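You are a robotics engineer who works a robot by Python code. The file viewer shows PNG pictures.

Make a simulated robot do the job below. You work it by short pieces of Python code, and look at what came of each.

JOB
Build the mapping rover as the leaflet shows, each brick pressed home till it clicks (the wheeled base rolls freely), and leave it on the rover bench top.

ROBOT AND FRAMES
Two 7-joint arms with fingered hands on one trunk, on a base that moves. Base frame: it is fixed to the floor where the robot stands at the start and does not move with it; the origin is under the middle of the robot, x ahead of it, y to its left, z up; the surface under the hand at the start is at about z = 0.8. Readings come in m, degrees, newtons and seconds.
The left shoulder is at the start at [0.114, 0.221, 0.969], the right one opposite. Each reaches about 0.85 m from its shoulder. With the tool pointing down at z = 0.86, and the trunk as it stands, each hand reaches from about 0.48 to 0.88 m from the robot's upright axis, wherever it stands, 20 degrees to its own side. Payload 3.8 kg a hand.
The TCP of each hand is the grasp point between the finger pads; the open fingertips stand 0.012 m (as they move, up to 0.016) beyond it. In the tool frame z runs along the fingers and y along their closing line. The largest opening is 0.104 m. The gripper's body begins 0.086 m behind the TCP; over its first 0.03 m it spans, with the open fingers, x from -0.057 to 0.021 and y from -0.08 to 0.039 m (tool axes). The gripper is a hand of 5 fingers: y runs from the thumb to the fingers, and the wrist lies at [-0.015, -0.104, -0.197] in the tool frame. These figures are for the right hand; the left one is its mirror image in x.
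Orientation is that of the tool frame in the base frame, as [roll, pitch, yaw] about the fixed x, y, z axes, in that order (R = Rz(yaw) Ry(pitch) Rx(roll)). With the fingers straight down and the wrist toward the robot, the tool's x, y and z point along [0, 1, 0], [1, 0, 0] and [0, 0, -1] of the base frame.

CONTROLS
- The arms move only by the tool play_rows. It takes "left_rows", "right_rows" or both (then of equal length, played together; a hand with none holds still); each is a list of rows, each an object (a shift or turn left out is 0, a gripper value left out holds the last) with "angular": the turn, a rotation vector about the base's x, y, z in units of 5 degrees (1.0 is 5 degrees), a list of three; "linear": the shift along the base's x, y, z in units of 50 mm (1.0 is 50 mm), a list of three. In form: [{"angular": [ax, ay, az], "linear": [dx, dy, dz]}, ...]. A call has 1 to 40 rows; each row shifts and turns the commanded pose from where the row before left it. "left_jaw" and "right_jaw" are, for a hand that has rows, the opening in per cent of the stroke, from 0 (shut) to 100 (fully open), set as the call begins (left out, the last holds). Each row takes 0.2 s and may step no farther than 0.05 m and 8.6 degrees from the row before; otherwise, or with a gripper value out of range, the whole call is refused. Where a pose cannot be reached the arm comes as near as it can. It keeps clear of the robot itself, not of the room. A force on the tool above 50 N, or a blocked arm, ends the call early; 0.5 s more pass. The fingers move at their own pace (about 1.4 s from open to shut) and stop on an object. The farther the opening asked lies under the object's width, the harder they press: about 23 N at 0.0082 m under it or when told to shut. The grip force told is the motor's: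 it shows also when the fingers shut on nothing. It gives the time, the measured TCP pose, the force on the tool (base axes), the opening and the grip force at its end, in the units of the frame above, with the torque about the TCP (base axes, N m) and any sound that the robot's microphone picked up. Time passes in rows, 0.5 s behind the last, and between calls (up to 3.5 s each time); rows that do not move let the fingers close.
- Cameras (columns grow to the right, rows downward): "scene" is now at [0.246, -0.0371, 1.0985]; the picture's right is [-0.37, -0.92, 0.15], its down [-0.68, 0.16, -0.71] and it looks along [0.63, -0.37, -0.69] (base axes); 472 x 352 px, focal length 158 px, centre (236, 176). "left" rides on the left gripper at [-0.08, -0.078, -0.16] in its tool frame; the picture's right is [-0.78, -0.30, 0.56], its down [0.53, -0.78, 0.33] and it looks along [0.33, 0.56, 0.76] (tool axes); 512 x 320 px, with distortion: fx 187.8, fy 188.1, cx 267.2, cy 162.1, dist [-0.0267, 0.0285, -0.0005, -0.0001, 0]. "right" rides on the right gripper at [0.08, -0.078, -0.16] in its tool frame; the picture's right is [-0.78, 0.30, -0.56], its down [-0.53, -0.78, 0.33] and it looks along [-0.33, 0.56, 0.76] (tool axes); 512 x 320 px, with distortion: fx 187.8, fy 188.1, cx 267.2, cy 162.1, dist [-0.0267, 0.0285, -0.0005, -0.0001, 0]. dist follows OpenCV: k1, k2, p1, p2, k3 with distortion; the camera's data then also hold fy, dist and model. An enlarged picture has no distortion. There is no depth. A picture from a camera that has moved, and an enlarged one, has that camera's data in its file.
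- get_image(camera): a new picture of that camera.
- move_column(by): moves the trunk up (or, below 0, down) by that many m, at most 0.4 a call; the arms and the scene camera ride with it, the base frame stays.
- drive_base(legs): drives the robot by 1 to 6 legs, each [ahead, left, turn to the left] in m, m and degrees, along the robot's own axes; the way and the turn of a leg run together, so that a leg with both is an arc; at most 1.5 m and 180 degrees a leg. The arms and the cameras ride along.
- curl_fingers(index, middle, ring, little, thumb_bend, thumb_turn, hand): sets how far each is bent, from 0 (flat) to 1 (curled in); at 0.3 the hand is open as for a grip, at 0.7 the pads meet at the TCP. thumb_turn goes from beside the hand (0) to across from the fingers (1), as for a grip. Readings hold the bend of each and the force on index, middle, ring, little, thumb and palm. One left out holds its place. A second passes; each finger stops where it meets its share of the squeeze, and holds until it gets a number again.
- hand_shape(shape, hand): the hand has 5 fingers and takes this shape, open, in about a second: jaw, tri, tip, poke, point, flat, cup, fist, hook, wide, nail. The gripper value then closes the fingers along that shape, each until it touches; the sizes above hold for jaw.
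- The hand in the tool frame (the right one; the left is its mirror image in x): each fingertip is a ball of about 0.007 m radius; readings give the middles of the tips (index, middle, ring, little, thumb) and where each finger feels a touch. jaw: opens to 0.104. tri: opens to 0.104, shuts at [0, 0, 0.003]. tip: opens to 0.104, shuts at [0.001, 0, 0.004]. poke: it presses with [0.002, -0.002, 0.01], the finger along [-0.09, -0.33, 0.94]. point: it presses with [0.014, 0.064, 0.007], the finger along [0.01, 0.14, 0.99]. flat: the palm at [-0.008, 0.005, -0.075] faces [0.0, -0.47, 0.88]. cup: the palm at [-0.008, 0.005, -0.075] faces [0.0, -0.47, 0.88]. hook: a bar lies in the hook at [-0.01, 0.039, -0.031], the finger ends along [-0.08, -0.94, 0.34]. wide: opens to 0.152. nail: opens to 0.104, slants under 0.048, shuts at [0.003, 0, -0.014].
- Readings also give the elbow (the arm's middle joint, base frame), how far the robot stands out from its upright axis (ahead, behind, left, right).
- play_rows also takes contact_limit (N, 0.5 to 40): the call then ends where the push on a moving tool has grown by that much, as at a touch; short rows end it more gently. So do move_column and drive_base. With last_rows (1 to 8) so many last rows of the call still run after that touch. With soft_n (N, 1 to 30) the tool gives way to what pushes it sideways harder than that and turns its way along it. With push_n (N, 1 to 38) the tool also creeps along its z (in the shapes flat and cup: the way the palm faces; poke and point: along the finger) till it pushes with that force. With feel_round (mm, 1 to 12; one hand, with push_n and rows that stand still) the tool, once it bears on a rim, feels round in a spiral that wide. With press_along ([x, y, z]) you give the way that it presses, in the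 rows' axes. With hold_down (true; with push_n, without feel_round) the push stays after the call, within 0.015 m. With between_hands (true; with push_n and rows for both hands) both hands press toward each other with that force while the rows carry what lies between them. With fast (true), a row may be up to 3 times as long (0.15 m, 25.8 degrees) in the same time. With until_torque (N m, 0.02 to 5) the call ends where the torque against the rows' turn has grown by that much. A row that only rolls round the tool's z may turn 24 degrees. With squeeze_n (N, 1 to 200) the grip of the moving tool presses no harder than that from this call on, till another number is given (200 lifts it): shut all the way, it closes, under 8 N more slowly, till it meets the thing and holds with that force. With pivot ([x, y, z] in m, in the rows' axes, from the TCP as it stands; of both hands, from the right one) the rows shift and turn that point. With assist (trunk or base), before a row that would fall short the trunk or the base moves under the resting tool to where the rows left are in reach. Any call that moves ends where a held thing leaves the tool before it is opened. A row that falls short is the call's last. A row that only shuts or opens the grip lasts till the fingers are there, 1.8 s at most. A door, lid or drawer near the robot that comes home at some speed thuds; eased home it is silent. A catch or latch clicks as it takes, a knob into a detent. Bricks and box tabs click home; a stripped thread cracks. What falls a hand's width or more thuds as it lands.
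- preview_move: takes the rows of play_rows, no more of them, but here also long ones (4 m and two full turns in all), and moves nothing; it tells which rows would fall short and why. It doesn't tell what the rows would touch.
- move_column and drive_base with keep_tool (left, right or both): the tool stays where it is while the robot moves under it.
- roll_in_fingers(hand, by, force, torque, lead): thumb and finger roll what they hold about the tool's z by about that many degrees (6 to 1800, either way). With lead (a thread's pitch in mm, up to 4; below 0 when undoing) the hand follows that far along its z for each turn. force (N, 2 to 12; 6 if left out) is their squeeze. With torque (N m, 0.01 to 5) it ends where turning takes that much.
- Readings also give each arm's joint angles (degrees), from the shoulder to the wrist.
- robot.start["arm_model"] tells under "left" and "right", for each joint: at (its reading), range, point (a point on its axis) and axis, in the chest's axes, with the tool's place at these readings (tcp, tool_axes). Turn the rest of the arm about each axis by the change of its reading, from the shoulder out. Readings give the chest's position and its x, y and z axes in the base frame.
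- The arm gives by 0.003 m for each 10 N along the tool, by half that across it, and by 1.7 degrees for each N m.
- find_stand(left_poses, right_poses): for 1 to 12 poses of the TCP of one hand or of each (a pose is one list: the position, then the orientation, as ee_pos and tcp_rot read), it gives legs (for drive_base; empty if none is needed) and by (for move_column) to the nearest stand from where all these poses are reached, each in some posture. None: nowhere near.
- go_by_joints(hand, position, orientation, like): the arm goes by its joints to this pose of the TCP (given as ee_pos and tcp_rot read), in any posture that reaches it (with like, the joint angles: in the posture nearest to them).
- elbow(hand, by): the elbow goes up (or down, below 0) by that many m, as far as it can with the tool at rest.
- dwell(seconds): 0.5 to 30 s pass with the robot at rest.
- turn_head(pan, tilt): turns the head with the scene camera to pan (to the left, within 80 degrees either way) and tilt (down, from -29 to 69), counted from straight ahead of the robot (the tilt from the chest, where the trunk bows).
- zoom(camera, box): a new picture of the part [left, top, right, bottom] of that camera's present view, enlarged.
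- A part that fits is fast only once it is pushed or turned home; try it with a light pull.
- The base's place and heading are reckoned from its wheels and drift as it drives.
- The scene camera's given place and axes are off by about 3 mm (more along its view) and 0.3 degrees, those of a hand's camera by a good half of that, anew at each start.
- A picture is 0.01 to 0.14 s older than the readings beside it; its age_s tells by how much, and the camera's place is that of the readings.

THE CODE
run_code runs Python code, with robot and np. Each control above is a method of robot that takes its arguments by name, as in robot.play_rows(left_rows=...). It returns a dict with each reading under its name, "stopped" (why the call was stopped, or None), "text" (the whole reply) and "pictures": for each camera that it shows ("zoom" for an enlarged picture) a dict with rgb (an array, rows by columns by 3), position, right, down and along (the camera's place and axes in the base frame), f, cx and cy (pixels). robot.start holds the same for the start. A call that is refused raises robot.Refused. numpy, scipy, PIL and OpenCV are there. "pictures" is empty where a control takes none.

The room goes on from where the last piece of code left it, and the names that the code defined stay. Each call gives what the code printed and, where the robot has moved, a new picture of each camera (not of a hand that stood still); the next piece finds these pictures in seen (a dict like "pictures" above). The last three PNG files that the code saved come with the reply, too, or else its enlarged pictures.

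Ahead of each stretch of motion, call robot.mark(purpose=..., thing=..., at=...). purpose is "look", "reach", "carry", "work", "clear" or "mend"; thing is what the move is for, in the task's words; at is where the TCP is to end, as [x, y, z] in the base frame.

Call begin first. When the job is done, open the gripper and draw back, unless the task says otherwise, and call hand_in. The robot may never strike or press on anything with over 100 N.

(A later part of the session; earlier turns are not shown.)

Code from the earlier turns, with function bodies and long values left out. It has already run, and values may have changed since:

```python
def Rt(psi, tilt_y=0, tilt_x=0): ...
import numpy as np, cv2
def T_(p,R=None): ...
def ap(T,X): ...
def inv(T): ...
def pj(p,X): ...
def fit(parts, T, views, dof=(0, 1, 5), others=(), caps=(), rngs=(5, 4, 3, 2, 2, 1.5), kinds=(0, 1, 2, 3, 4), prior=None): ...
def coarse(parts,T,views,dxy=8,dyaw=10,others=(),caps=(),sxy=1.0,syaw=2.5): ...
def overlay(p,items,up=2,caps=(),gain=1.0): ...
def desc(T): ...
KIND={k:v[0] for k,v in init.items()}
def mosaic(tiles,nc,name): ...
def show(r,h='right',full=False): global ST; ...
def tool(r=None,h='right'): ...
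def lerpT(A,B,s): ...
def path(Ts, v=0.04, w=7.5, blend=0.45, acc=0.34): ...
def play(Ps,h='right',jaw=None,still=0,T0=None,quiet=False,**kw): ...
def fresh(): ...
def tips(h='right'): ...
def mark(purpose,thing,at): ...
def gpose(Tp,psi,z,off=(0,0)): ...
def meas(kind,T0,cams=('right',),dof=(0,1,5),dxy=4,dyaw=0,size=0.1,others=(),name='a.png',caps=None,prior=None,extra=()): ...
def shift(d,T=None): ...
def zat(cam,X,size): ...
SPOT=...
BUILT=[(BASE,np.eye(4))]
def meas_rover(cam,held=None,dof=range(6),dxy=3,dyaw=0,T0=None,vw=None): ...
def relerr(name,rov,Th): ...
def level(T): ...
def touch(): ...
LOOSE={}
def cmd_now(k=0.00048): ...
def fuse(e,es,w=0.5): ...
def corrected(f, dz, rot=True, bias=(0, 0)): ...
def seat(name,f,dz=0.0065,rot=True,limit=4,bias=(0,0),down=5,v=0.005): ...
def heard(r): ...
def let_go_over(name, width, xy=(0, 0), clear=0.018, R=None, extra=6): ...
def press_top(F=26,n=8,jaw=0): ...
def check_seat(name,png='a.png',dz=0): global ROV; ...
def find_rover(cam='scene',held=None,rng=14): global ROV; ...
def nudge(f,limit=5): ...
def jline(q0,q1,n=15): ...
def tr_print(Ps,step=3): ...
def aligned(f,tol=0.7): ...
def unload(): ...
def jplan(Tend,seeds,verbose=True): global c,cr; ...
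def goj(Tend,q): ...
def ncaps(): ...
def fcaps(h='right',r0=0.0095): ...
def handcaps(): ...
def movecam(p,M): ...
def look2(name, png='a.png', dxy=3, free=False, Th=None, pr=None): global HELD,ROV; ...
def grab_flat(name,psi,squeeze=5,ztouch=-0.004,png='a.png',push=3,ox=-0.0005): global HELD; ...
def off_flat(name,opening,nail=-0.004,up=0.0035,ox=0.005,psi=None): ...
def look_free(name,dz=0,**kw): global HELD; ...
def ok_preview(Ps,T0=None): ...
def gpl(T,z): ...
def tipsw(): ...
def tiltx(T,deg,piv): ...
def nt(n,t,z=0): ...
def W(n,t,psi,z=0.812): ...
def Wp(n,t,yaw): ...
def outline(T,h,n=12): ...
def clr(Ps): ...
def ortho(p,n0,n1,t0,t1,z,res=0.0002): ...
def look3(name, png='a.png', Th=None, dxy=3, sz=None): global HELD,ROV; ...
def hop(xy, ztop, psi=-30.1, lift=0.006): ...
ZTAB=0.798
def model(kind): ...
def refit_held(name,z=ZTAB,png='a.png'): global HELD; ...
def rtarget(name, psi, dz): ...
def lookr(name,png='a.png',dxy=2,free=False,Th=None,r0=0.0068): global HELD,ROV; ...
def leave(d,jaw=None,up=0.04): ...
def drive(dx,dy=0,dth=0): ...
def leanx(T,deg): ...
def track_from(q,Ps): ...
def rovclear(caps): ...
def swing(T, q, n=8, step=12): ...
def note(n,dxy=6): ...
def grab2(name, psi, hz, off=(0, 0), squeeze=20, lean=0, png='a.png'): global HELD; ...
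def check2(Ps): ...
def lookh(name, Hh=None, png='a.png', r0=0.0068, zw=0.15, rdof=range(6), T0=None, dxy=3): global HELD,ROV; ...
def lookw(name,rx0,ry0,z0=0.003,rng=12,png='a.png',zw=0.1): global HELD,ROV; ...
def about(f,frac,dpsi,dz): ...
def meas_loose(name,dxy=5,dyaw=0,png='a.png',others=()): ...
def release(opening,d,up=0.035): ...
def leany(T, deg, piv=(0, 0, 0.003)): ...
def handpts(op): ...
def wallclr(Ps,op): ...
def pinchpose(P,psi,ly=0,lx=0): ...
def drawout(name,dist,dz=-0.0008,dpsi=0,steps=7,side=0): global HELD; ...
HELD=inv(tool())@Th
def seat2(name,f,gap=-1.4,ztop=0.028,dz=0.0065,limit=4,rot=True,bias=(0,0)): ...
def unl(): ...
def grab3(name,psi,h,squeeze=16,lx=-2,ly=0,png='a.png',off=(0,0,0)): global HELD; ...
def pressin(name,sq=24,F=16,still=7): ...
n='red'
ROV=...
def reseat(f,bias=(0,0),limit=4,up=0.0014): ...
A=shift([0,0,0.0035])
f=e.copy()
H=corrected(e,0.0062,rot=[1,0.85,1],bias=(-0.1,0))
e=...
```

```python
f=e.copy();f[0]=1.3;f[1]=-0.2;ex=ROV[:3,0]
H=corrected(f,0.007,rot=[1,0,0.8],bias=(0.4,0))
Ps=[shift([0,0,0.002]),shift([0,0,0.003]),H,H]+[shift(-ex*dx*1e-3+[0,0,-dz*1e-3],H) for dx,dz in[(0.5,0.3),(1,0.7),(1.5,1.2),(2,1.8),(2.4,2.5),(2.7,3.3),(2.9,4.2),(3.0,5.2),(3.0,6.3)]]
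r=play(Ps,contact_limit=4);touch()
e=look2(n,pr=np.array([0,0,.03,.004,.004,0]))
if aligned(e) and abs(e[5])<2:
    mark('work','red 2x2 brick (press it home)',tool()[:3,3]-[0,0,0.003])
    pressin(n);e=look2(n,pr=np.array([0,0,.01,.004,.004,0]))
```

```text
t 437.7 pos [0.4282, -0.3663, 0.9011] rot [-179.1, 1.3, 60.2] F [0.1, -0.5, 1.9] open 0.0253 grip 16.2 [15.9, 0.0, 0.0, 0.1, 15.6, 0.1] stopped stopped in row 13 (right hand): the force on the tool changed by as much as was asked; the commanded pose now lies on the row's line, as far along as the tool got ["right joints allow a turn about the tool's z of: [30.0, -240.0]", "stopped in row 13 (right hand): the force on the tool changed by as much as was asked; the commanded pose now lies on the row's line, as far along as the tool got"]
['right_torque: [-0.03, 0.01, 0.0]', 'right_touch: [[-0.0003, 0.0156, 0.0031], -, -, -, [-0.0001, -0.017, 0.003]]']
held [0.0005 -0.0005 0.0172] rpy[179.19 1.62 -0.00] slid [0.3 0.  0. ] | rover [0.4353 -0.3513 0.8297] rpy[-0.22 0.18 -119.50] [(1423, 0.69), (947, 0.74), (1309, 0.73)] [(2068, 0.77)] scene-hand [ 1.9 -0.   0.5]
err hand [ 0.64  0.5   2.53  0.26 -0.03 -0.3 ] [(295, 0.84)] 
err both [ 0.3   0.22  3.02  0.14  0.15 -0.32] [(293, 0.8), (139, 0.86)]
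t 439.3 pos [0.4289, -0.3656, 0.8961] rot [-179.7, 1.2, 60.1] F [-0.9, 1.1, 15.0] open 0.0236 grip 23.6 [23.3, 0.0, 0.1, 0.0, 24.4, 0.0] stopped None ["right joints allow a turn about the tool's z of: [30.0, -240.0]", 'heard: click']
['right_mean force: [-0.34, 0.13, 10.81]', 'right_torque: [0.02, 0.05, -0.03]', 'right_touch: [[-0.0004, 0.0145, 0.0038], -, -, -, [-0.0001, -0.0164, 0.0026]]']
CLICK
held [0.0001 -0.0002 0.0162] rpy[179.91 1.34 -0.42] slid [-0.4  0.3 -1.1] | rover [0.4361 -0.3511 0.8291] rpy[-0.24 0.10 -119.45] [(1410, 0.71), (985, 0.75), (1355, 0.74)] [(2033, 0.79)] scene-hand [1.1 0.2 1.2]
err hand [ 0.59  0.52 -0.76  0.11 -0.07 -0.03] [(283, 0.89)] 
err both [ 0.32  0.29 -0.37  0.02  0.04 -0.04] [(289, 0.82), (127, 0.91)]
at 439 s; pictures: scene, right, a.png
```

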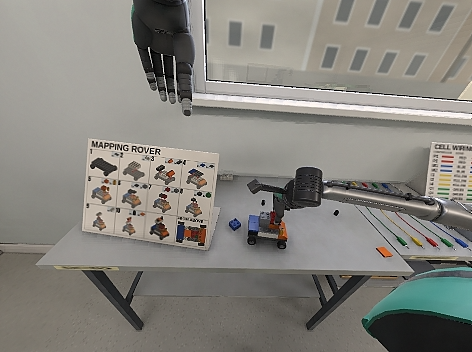

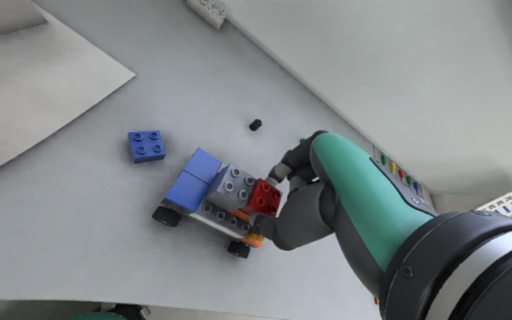

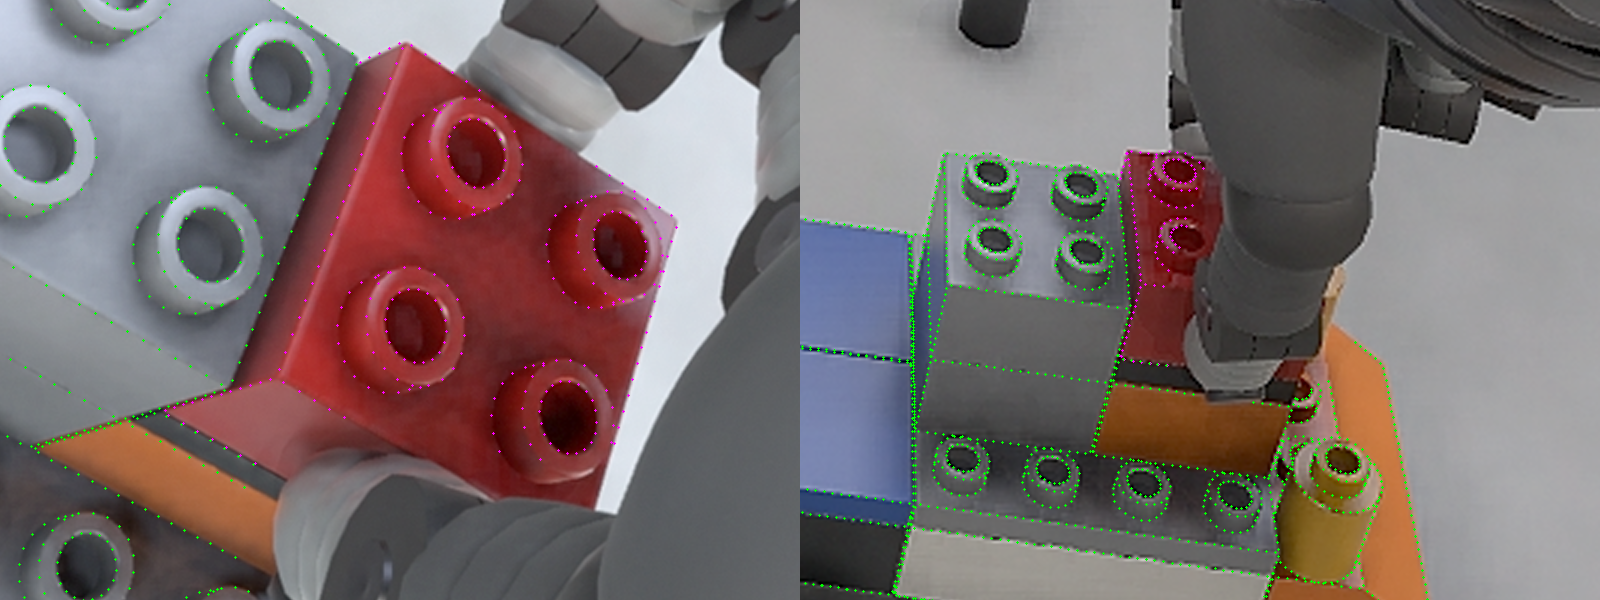

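```python
BUILT.append((KIND[n],SPOT[n]))
mark('clear','red 2x2 brick',tool()[:3,3]+[0.03,-0.04,0.06])
r=release(43,[0.03,-0.045,0.06],up=0.045)
r=robot.hand_shape(shape='nail',hand='right');show(r)
n='green';psi=0;Te=gpose(LOOSE[n],psi,ZTAB+0.024,(0,0))
V=lerpT(tool(),Te,0.6);V[2,3]=0.935
Ps=path([tool(),V,shift([0,0,0.05],Te),Te],v=0.028,w=7,blend=0.42,acc=0.22);check2(Ps)
mark('reach','green round plate',LOOSE[n][:3,3])
if ok_preview(Ps+[shift([0,0,-0.03],Te)]):
    r=play(Ps,jaw=26/104*100);print(tips()[[0,4]],ST['right_joint angles'])
    T=meas_loose(n,dxy=6);T,vw,caps=find_rover(rng=4);ROV=level(T)
```

```text
t 440.3 pos [0.4291, -0.3654, 0.8974] rot [-179.2, 1.1, 60.1] F [0.0, -0.2, 2.6] open 0.0229 grip 22.8 [22.9, 0.0, 0.1, 0.1, 22.1, 0.0] stopped None ["right joints allow a turn about the tool's z of: [30.0, -240.0]"]
t 443.5 pos [0.458, -0.4108, 0.9575] rot [-179.3, 1.3, 60.1] F [-0.2, 1.0, 0.0] open 0.0425 grip 0.1 [0.1, 0.1, 0.1, 0.1, 0.1, 0.1] stopped None ["right joints allow a turn about the tool's z of: [30.0, -230.0]"]
t 444.4 pos [0.4578, -0.4107, 0.9574] rot [-179.3, 1.3, 60.0] F [0.0, 0.1, -1.2] open 0.0996 grip 0.1 [0.0, 0.0, 0.0, 0.0, 0.0, 0.0] stopped None []
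rows 13 leaflet 0.144 wall 0.145 elbow z>=1.07 joint margin 14 ik err 0.0000 end q [ 50.  79. -48.  85.  79. -45.   5.]
arm over rover 0.148 elbow end [ 0.13 -0.56  1.07]
t 447.4 pos [0.5628, -0.552, 0.8204] rot [-179.8, 0.0, 89.8] F [-0.5, -0.4, 0.1] open 0.0262 grip 0.0 [0.1, 0.1, 0.0, 0.0, 0.0, 0.0] stopped None ["right joints allow a turn about the tool's z of: [140.0, -70.0]"]
[[ 0.0017  0.0198 -0.0138]
 [ 0.0022 -0.0205 -0.0152]] [48.3, 78.8, -46.1, 85.1, 78.8, -45.3, 4.9]
fit [0.5635 -0.5515 0.7980] rpy[0.00 0.00 0.00] [(110, 0.55)] moved [ 0.8 -0.1  0. ] in tool [0.0005 0.0008 0.0224] rpy[180.00 0.20 89.80]
rover scene [0.4367 -0.3515 0.8305] rpy[-0.13 0.10 -119.49] [(2499, 0.79)] moved [0.1 0.7 1.3]
at 447 s; pictures: scene, right, a.png
```

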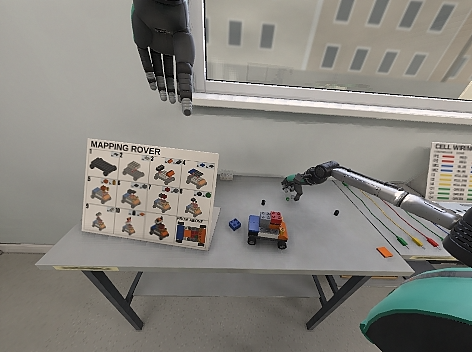

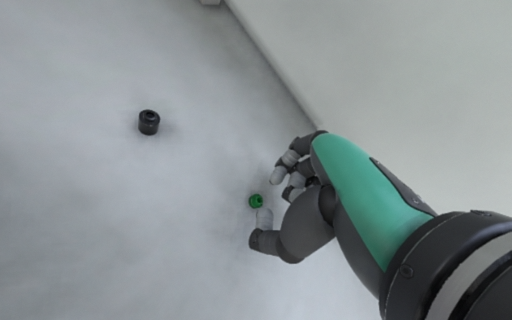

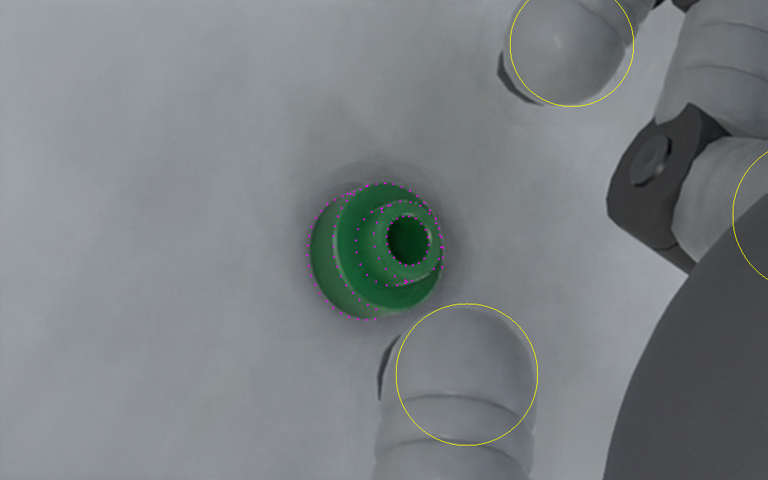

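```python
LOOSE[n][:2,3]+=Rt(0)[:2,:2]@np.array([-0.0004,0.0005])
note('blk1')
def grab_flat(name,psi,squeeze=5,ztouch=-0.004,png='a.png',push=3,ox=-0.0005):
    global HELD
    T=LOOSE[name];G1=gpose(T,psi,ZTAB+ztouch+0.003,(ox,0))
    Ps=path([tool(),shift([0,0,0.010],G1),G1],v=0.007,acc=0.5)+[shift([0,0,-0.0015*i],G1) for i in range(1,8)]
    r=play(Ps,contact_limit=2.5);print('touch z rel table %.4f'%(tool()[2,3]-ZTAB))
    r=play([],still=3,jaw=0,squeeze_n=squeeze,push_n=push);touch();print(tips()[[0,4]])
    fresh();k=KIND[name]
    Th,vw=meas(k,T,dof=(0,1,2) if k[1]==1 else (0,1,2,5),dxy=3,size=0.1 if max(k[1:])>2 else 0.06,name=png,prior=np.array([0,0,.3,.05,.05,0]));HELD=inv(tool())@Th;print('in tool',desc(HELD))
LOOSE[n][2,3]=0.7972
grab_flat(n,0,ox=-0.0018)
```

```text
blk1 [0.5733 -0.4260 0.7980] rpy[0.00 0.00 0.00] [(141, 0.6)]
t 450.2 pos [0.5644, -0.5535, 0.7925] rot [179.9, -0.1, 90.1] F [0.6, -0.9, 2.7] open 0.0258 grip 0.0 [1.8, 0.1, 0.0, 0.0, 0.0, 0.1] stopped stopped in row 11 (right hand): the force on the tool changed by as much as was asked; the commanded pose now lies on the row's line, as far along as the tool got ["right joints allow a turn about the tool's z of: [140.0, -70.0]", "stopped in row 11 (right hand): the force on the tool changed by as much as was asked; the commanded pose now lies on the row's line, as far along as the tool got"]
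touch z rel table -0.0055
t 452.3 pos [0.5648, -0.5534, 0.7924] rot [179.8, -0.1, 90.1] F [-1.1, -0.2, 3.6] open 0.0108 grip 4.9 [6.8, 0.0, 0.0, 0.0, 5.9, 0.0] stopped None ["right joints allow a turn about the tool's z of: [140.0, -70.0]"]
['right_mean force: [-0.79, -0.4, 3.63]', 'right_torque: [-0.01, -0.03, -0.01]', 'right_touch: [[0.0047, 0.0083, -0.011], -, -, -, [0.0008, -0.0088, -0.0129]]']
[[ 0.0034  0.012  -0.0138]
 [ 0.0027 -0.0132 -0.0144]]
fit [0.5634 -0.5509 0.7969] rpy[0.00 0.00 0.00] [(52, 0.52)]
in tool [0.0026 -0.0014 -0.0045] rpy[179.90 -0.20 90.10]
at 452 s; pictures: scene, right, a.png
```

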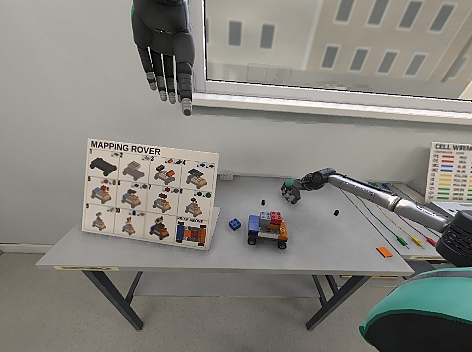

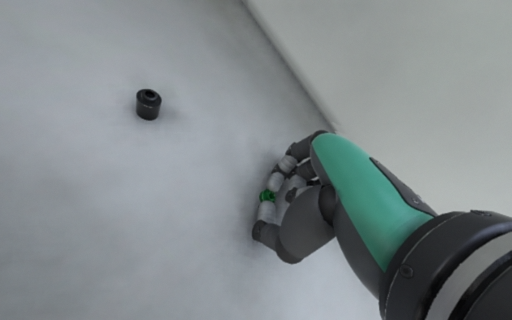

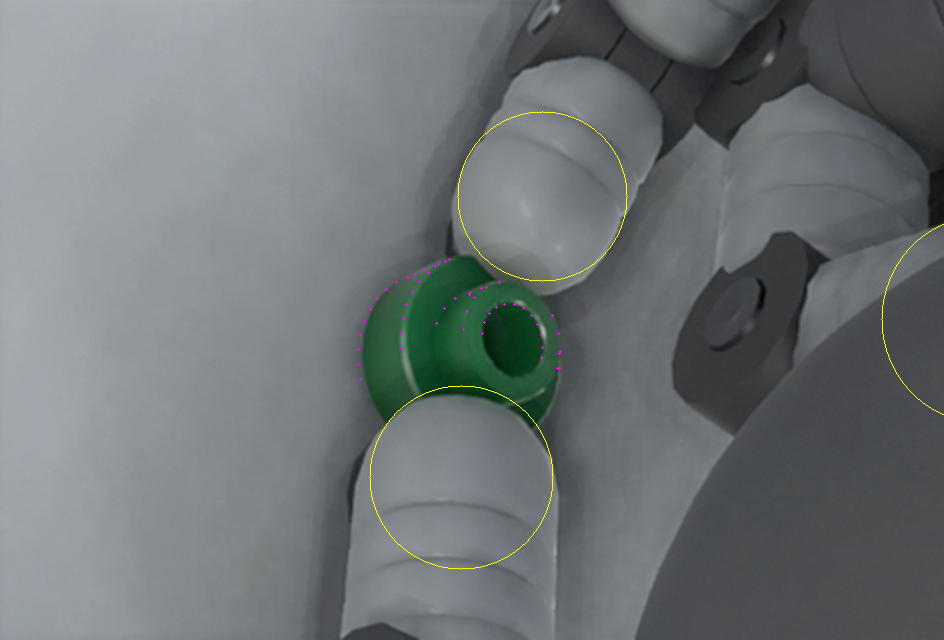

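```python
Te=rtarget(n,15,0.013);T0=tool();Tc=cmd_now();print(desc(Te))
A=shift([0,0,0.024],T0);V1=shift([-0.01,0.01,0.13],T0);V2=lerpT(T0,Te,0.6);V2[2,3]=0.965
Ps=[shift([0,0,z],T0) for z in(0.003,0.009,0.016,0.024)]+path([A,V1,V2,shift([0,0,0.035],Te),Te],v=0.026,w=7,blend=0.42,acc=0.25);check2(Ps)
mark('carry','green round plate',Te[:3,3])
if ok_preview(Ps+[shift([0,0,-0.015],Te)]):
    r=play(Ps,T0=Tc);print(ST['right_joint angles']);touch()
    e=lookr(n)
```

```text
[0.4200 -0.3706 0.9094] rpy[179.80 -0.10 105.00]
rows 21 leaflet 0.168 wall 0.142 elbow z>=1.06 joint margin 8 ik err 0.0000 end q [ 52. 108. -49. 136.  80. -42.  26.]
arm over rover 0.135 elbow end [ 0.04 -0.56  1.18]
t 456.9 pos [0.4183, -0.3706, 0.9089] rot [-179.9, 0.0, 105.2] F [-0.6, -0.9, -0.3] open 0.0101 grip 5.2 [3.5, 0.0, 0.1, 0.0, 3.6, 0.1] stopped None ["right joints allow a turn about the tool's z of: [80.0, -200.0]"]
[52.8, 108.2, -49.8, 136.1, 79.9, -42.1, 25.5]
['right_torque: [0.0, 0.0, 0.0]', 'right_touch: [[0.002, 0.0063, -0.0091], -, -, -, [0.0033, -0.009, -0.0079]]']
held [0.0032 -0.0008 -0.0019] rpy[-176.94 8.04 90.23] slid [0.6 0.6 2.5] | rover [0.4355 -0.3517 0.8280] rpy[-0.29 -0.04 -119.47] [(1090, 0.74), (1097, 0.7), (1434, 0.74)] [(2377, 0.79)] scene-hand [1.2 0.1 2.5]
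err [-0.7  -0.96 12.35  3.79  7.76  0.  ] [(83, 0.72), (94, 0.82)]
at 457 s; pictures: scene, right, a.png
```

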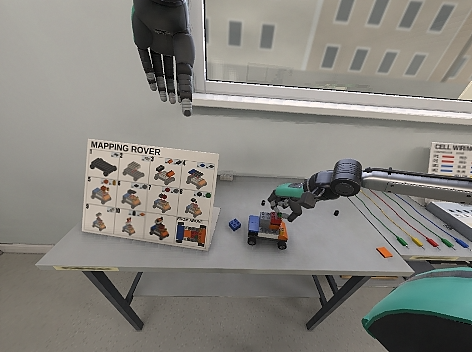

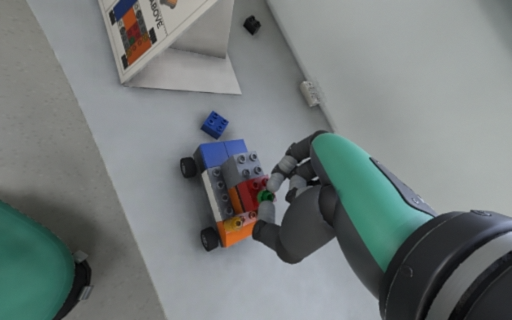

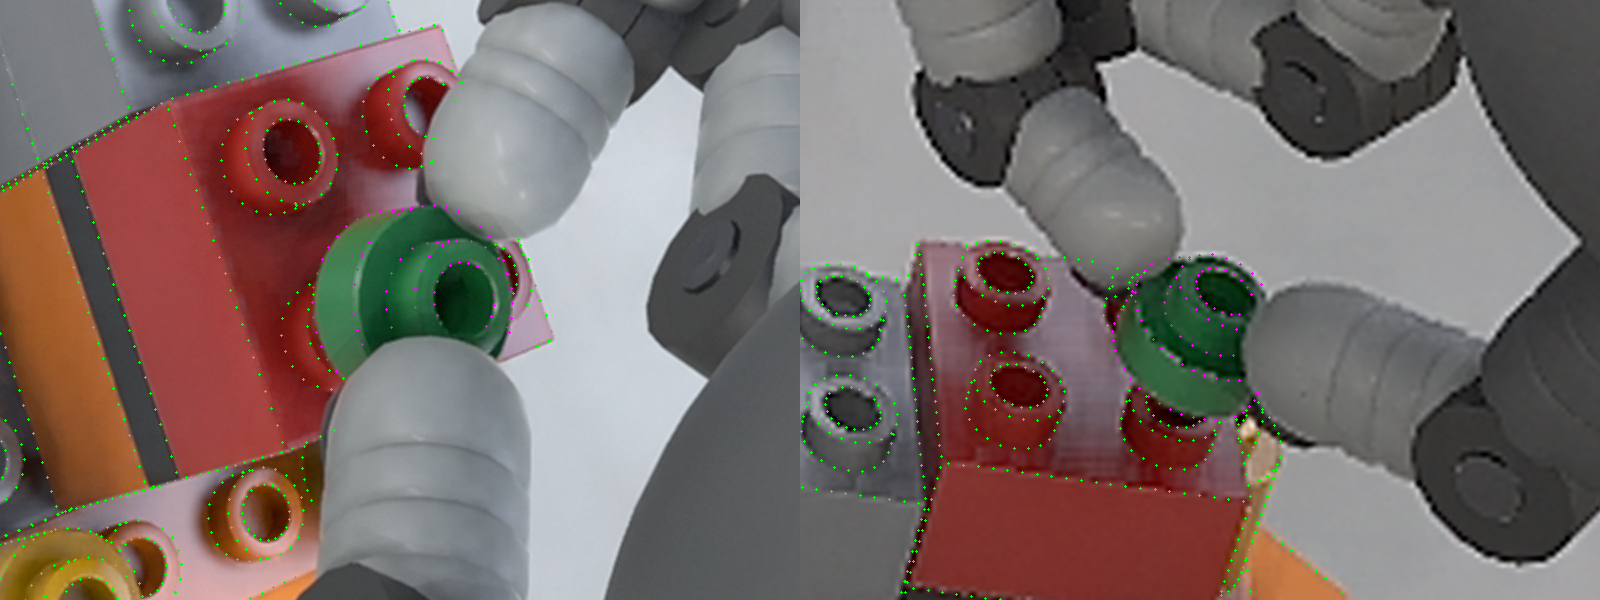

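```python
def lookr(name,png='a.png',dxy=2,free=False,Th=None,r0=0.0068,pr=None):
    global HELD,ROV
    fresh();k=KIND[name];Th=tool()@HELD if Th is None else Th
    Ts,is_,vs_,cs=meas_rover('scene',(k,Th),dxy=dxy+1,T0=level(ROV))
    Tr,ir,vw,_=meas_rover('right',(k,Th),dxy=dxy+1,T0=Ts)
    if free: Th=Tr@inv(level(ROV))@Th
    caps=[(a,b,r_-0.0095+r0) for a,b,r_ in fcaps()]
    oth=[(a,Tr@b) for a,b in BUILT]
    # both cameras are tied to the rover right at the part's place
    X=ap(Tr,SPOT[name][:3,3]);ph=zat('right',Th[:3,3]+[0,0,model(k)['h']*0.6],0.05);ps=movecam(zat('scene',ap(Ts@inv(Tr),Th[:3,3]),0.08),Tr@inv(Ts))
    pr=np.array([0,0,.02,.002,.002,0]) if pr is None else pr
    T1=coarse(k,Th,[ph,ps],2,0,oth,caps,sxy=0.5)[0]
    T2,i2,_=fit(k,T1,[ph,ps],dof=range(5),caps=caps,others=oth,prior=pr,rngs=(4,3,2,2,1.5))
    e=relerr(name,Tr,T2);e[3:5]=np.degrees([-(Tr[:3,:3].T@T2[:3,2])[1],(Tr[:3,:3].T@T2[:3,2])[0]]);e[5]=0
    H2=inv(tool())@T2
    print('held',desc(H2),'slid',np.round((H2[:3,3]-HELD[:3,3])*1e3,1),'| rover',desc(Tr),ir,is_,'scene-hand',np.round((Ts[:3,3]-Tr[:3,3])*1e3,1));print('err',np.round(e,2),i2)
    HELD=H2;ROV=Tr
    if png:
        u,v=(pj(ps,T2[:3,3]+[0,0,0.008])*5).astype(int);im=np.pad(overlay(ps,[(k,T2)]+oth,5,caps,1.4),((500,500),(500,500),(0,0)))[v+500-300:v+500+300,u+500-400:u+500+400]
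        mosaic([overlay(ph,[(k,T2)]+oth,2,caps,1.3)[20:620,112:912],im],2,png)
    return e
e=lookr(n);print(tips()[[0,4]])
```

```text
held [0.0032 -0.0009 -0.0021] rpy[-177.21 8.14 90.20] slid [ 0.1 -0.1 -0.2] | rover [0.4355 -0.3517 0.8280] rpy[-0.28 -0.04 -119.47] [(1103, 0.76), (1068, 0.69), (1446, 0.73)] [(2360, 0.8)] scene-hand [1.1 0.1 2.5]
err [-0.68 -1.07 12.53  4.04  7.64  0.  ] [(82, 0.68), (90, 0.73)]
[[ 0.003   0.0108 -0.0144]
 [ 0.0027 -0.0137 -0.015 ]]
at 457 s; pictures: a.png
```

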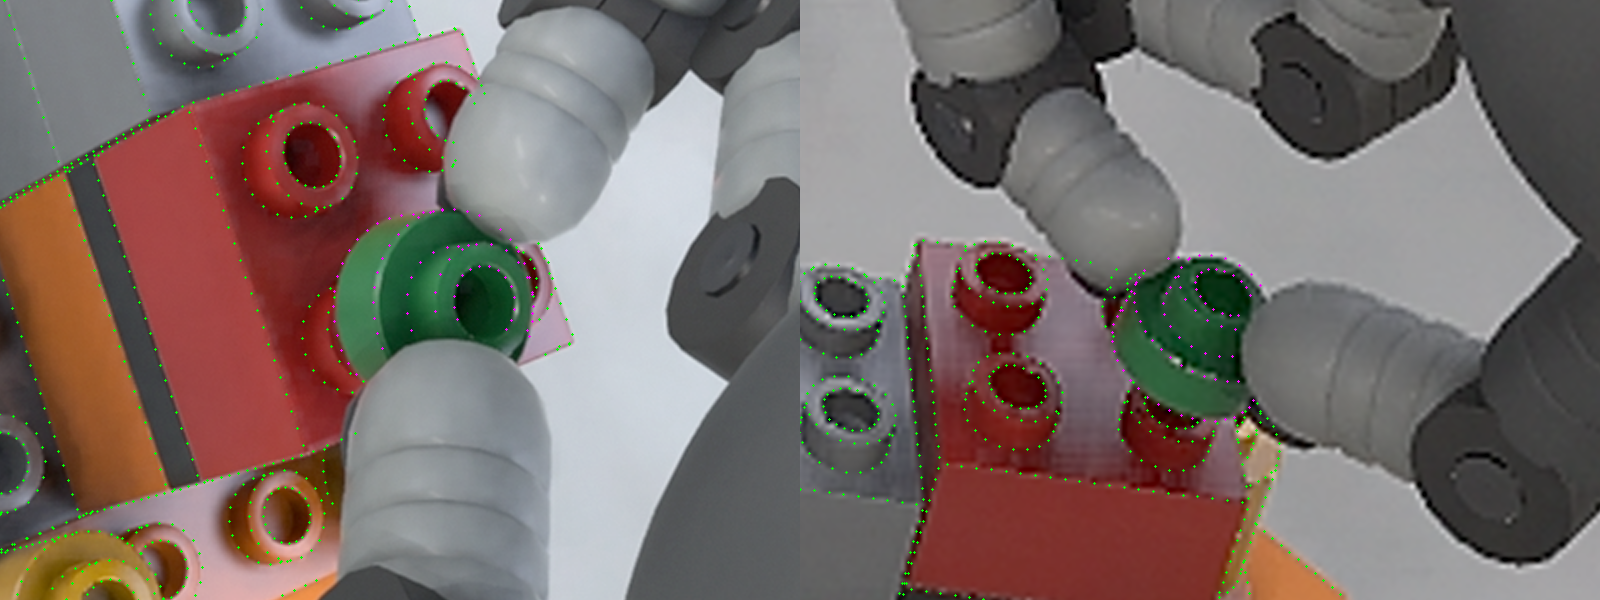

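```python
r=seat(n,e,dz=0.0075,rot=[0.55,0.55,0],limit=2,down=5,v=0.003)
e=lookr(n)
```

```text
t 458.9 pos [0.421, -0.3726, 0.9035] rot [-175.4, 1.3, 105.3] F [0.0, 1.3, 0.9] open 0.0101 grip 5.1 [4.4, 0.0, 0.0, 0.0, 5.1, 0.0] stopped stopped in row 8 (right hand): the force on the tool changed by as much as was asked; the commanded pose now lies on the row's line, as far along as the tool got ["right joints allow a turn about the tool's z of: [70.0, -200.0]", "stopped in row 8 (right hand): the force on the tool changed by as much as was asked; the commanded pose now lies on the row's line, as far along as the tool got"]
['right_torque: [0.0, 0.0, 0.03]', 'right_touch: [[0.0029, 0.006, -0.0089], -, -, -, [0.003, -0.0084, -0.0076]]']
held [0.0038 -0.0012 -0.0028] rpy[-176.75 8.74 90.24] slid [ 0.6 -0.3 -0.6] | rover [0.4368 -0.3523 0.8303] rpy[-0.36 -0.10 -119.42] [(1097, 0.74), (1053, 0.73), (1459, 0.76)] [(2323, 0.79)] scene-hand [0.2 0.9 0.1]
err [-0.46  0.33  5.51  1.95  4.37  0.  ] [(79, 0.73), (83, 0.77)]
at 459 s; pictures: scene, right, a.png
```

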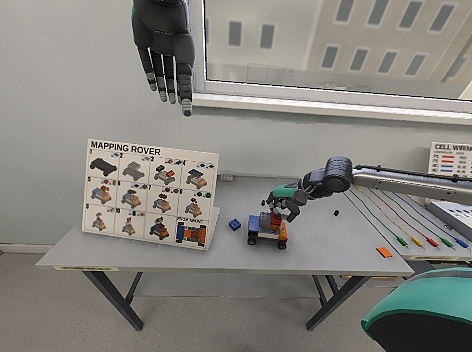

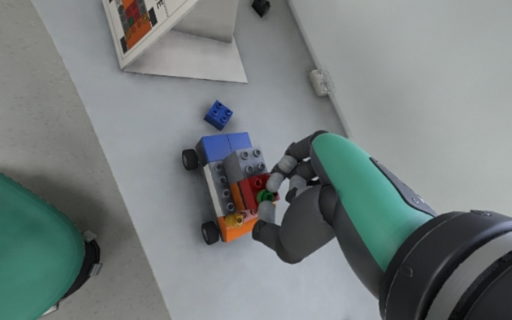

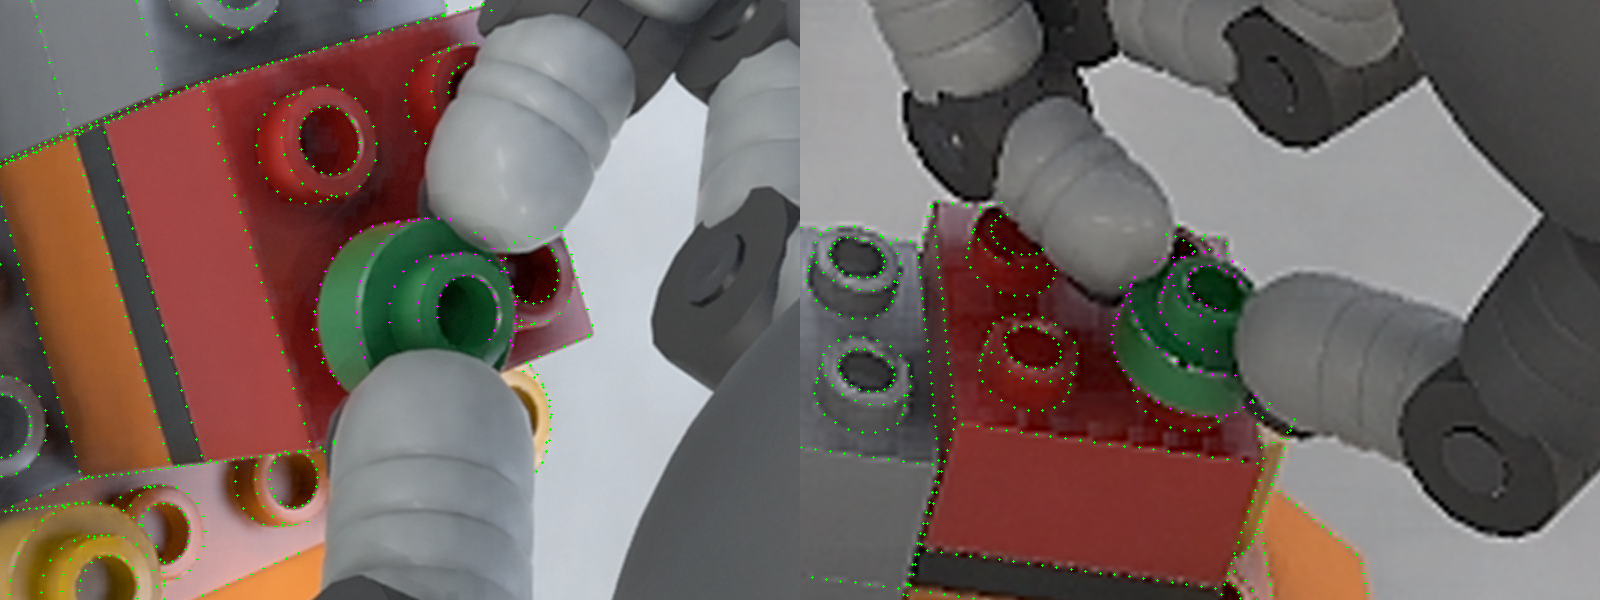

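```python
H=corrected(e,e[2]*1e-3+0.0006,rot=[0.3,0.3,0],bias=(0.1,-0.1))
r=play([shift([0,0,0.0008]),H,H]+[shift([0,0,-0.001*i],H) for i in range(1,6)],contact_limit=3);touch()
e=lookr(n)
```

```text
t 461.2 pos [0.4192, -0.3718, 0.9018] rot [-174.4, 1.8, 105.3] F [0.3, -0.3, 0.0] open 0.0105 grip 5.6 [4.4, 0.0, 0.0, 0.1, 4.5, 0.0] stopped stopped in row 8 (right hand): the force on the tool changed by as much as was asked; the commanded pose now lies on the row's line, as far along as the tool got ["right joints allow a turn about the tool's z of: [70.0, -200.0]", "stopped in row 8 (right hand): the force on the tool changed by as much as was asked; the commanded pose now lies on the row's line, as far along as the tool got"]
['right_torque: [0.03, 0.01, -0.03]', 'right_touch: [[0.0035, 0.0061, -0.0089], -, -, -, [0.0031, -0.0103, -0.0082]]']
held [0.0050 -0.0013 -0.0030] rpy[-165.65 12.75 91.32] slid [ 1.2 -0.1 -0.2] | rover [0.4356 -0.3506 0.8308] rpy[-0.26 -0.07 -119.49] [(1085, 0.73), (1070, 0.72), (1452, 0.74)] [(2301, 0.79)] scene-hand [ 2.   0.2 -0.6]
err [-0.25 -0.48  3.42 -3.19 13.8   0.  ] [(80, 0.65), (90, 0.77)]
at 461 s; pictures: scene, a.png
```

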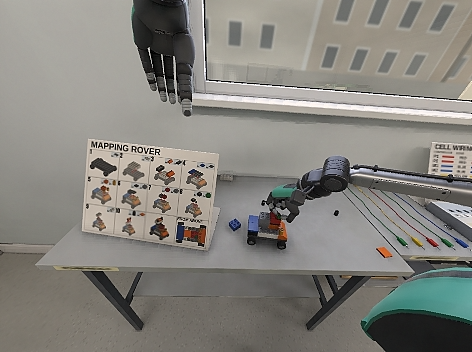

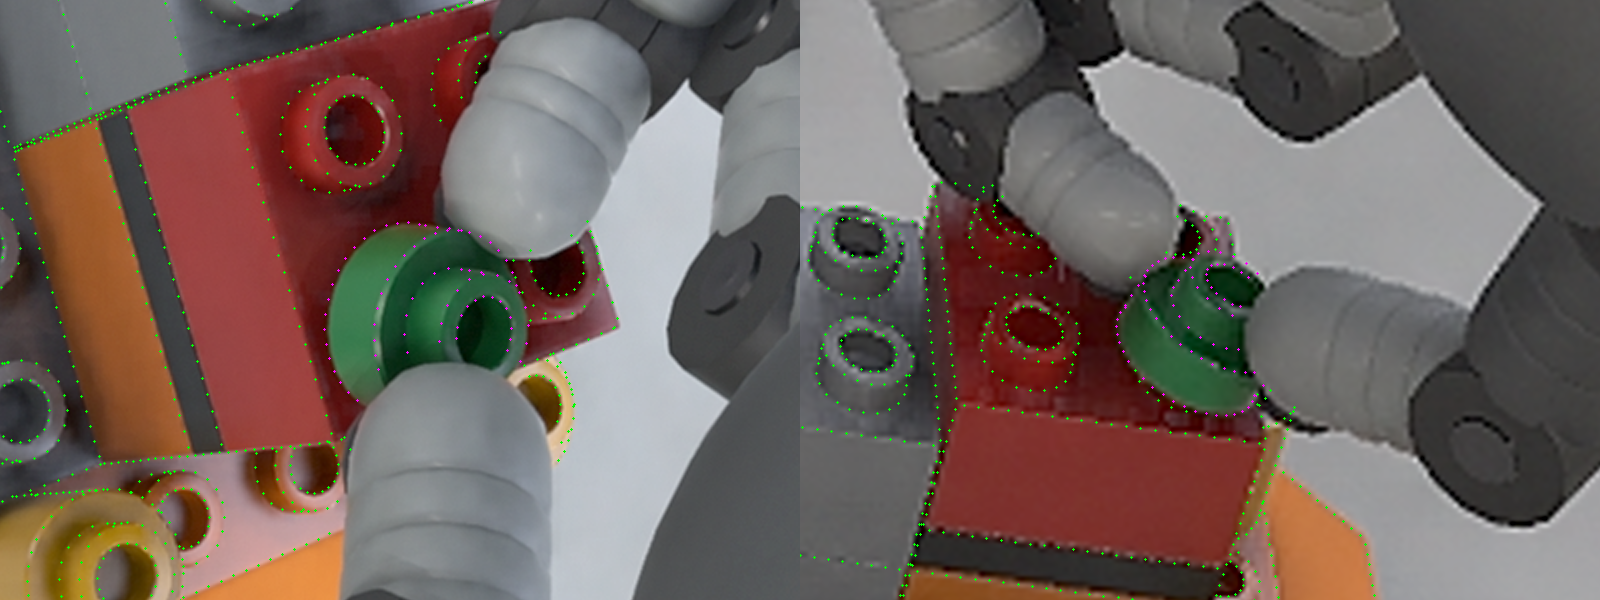

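```python
T0=tool();piv=HELD[:3,3]
Ps=[shift(-ROV[:3,0]*0.0005*s,leany(T0,10*s,piv)) for s in(0.2,0.5,0.8,1)]
mark('work','green round plate (press it home)',tool()[:3,3]-[0,0,0.003])
r=play(Ps,contact_limit=3);touch()
r=play([],still=5,jaw=0,squeeze_n=6,push_n=3,press_along=[0,0,-1]);touch();print(heard(r),tips()[[0,4]])
e=lookw(n,0,6,z0=0.003,rng=8,zw=0.02)
```

```text
t 462.6 pos [0.4186, -0.3729, 0.9013] rot [-174.2, 11.8, 106.3] F [0.6, -1.0, 1.6] open 0.01 grip 3.4 [3.6, 0.0, 0.1, 0.0, 3.8, 0.0] stopped None ["right joints allow a turn about the tool's z of: [60.0, -210.0]"]
['right_torque: [0.03, 0.02, 0.0]', 'right_touch: [[0.0052, 0.0057, -0.0082], -, -, -, [0.0038, -0.0095, -0.0076]]']
t 464.1 pos [0.4187, -0.3729, 0.9011] rot [-174.2, 11.7, 106.3] F [-0.2, 0.1, 3.6] open 0.0097 grip 5.9 [6.4, 0.0, 0.0, 0.0, 6.7, 0.0] stopped None ["right joints allow a turn about the tool's z of: [60.0, -210.0]"]
['right_mean force: [0.16, 0.24, 2.4]', 'right_torque: [0.0, 0.03, 0.02]', 'right_touch: [[0.0049, 0.0065, -0.0078], -, -, -, [0.0039, -0.0094, -0.0078]]']
False [[ 0.0042  0.0114 -0.0131]
 [ 0.0028 -0.0146 -0.0153]]
[-0.34 -0.36  3.  ] lean x,y [13.6  5.4] [(77, 0.58)]
[-0.05  1.13  1.12] lean x,y [14.1  5.7] [(79, 0.61), (83, 0.81)]
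rover [0.4346 -0.3506 0.8292] rpy[-0.45 -0.08 -120.22] [(1133, 0.7), (1183, 0.73), (1562, 0.72), (962, 0.62)] scene-hand [2.8 0.9 1.1]
held [0.0051 -0.0002 -0.0008] rpy[168.57 -26.29 -131.49]
at 464 s; pictures: scene, right, a.png
```

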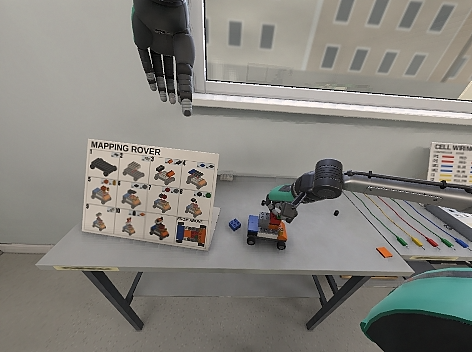

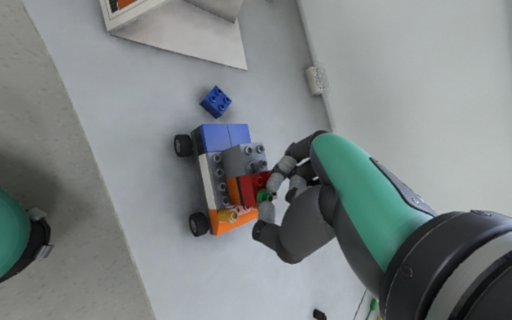

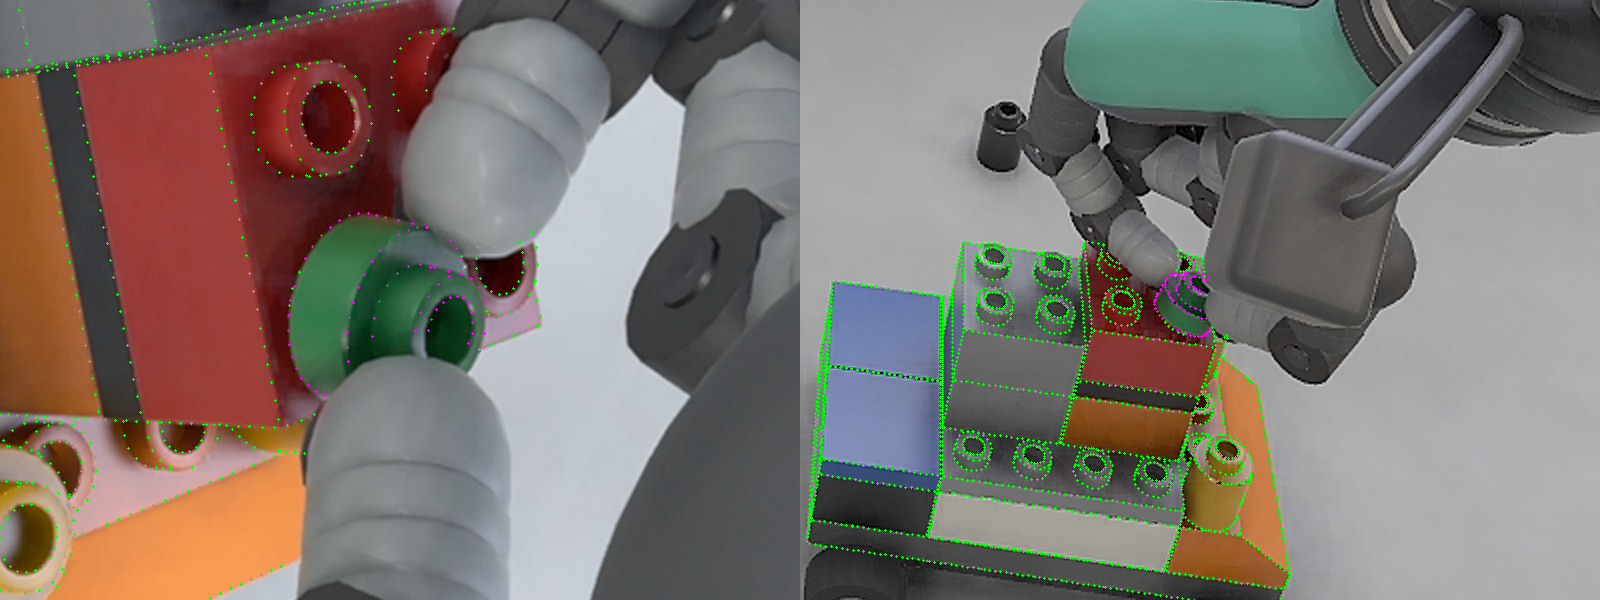

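```python
ey=ROV[:3,1];ex=ROV[:3,0];T0=tool()
Ps=[shift(-ey*d-ex*d*0.5,T0) for d in(0.0005,0.001,0.0015)]
r=play(Ps,still=2,jaw=0,squeeze_n=3.5,push_n=2,press_along=[0,0,-1]);touch();print(tips()[[0,4]],'moved',np.round(ROV[:3,:3].T@(tool()[:3,3]-T0[:3,3])*1e3,1))
e=lookw(n,-2,10,z0=0.003,rng=8,zw=0.3)
```

```text
t 465.6 pos [0.4196, -0.3704, 0.9014] rot [-174.2, 11.7, 106.3] F [1.4, -1.2, 2.5] open 0.0098 grip 2.9 [6.9, 0.1, 0.1, 0.0, 3.4, 0.0] stopped None ["right joints allow a turn about the tool's z of: [60.0, -210.0]"]
['right_mean force: [1.33, -0.51, 2.52]', 'right_torque: [0.0, -0.01, 0.0]', 'right_touch: [[0.0041, 0.0099, -0.0078], -, -, -, [0.0042, -0.01, -0.0076]]']
[[ 0.0034  0.0113 -0.0141]
 [ 0.0018 -0.0143 -0.0153]] moved [-2.6 -0.5  0.3]
[-0.32 -0.46  3.  ] lean x,y [12.2  4.6] [(84, 0.56)]
[-0.23  0.48  1.66] lean x,y [13.1  5.4] [(86, 0.57), (90, 0.79)]
rover [0.4366 -0.3486 0.8296] rpy[0.27 -0.11 -120.21] [(1165, 0.7), (1134, 0.72), (1582, 0.72), (976, 0.64)] scene-hand [1.1 0.1 1.1]
held [0.0054 -0.0002 -0.0014] rpy[169.84 -25.31 -132.04]
at 466 s; pictures: scene, a.png
```

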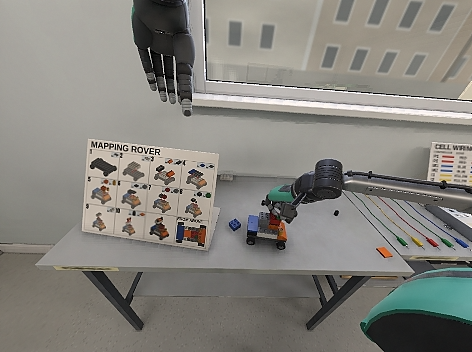

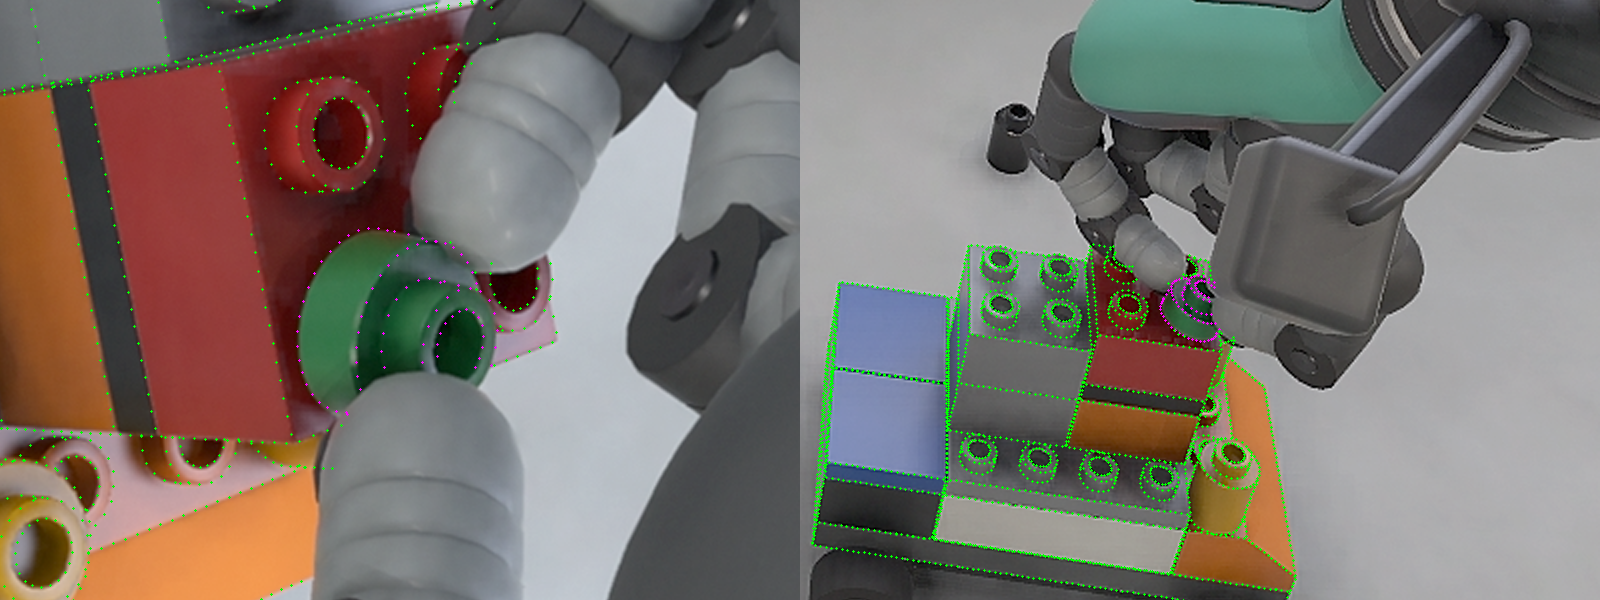

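```python
T0=tool();A=shift(ey*0.0008+[0,0,0.0013],T0)
r=play([A,A]);touch()
T0=tool();B=shift([0,0,0.014],T0);C=T_(ap(level(ROV),SPOT[n][:3,3]+[0,0,0.032]),Rt(30))
r=play([T0,T0]+path([T0,B,C],v=0.007,w=6,acc=0.5,blend=0.3),jaw=21/104*100)
e=lookw(n,-4,14,z0=0.002,rng=8,zw=0.01)
```

```text
t 466.5 pos [0.4201, -0.3706, 0.9015] rot [-174.2, 11.7, 106.3] F [0.7, -0.9, 1.5] open 0.0097 grip 2.7 [5.3, 0.0, 0.0, 0.0, 2.9, 0.1] stopped None ["right joints allow a turn about the tool's z of: [60.0, -210.0]"]
['right_torque: [0.03, -0.02, -0.02]', 'right_touch: [[0.0047, 0.0085, -0.0074], -, -, -, [0.004, -0.0106, -0.0075]]']
t 469.7 pos [0.4174, -0.3656, 0.9317] rot [-180.0, 0.1, 119.9] F [0.6, -0.4, 0.9] open 0.0213 grip 0.0 [0.0, 0.0, 0.1, 0.0, 0.1, 0.0] stopped None ["right joints allow a turn about the tool's z of: [90.0, -180.0]"]
[-0.13  0.37  2.  ] lean x,y [10.6  1.7] [(124, 0.69)]
[ 0.01 -0.08  2.72] lean x,y [10.4  1.8] [(124, 0.73), (118, 0.83)]
rover [0.4400 -0.3427 0.8283] rpy[-0.26 -0.01 -120.15] [(1300, 0.75), (1101, 0.74), (1797, 0.73), (1337, 0.69)] scene-hand [ 1.  -0.6  2. ]
held [0.0033 0.0064 0.0302] rpy[177.80 -10.54 -119.92]
at 470 s; pictures: scene, right, a.png
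```

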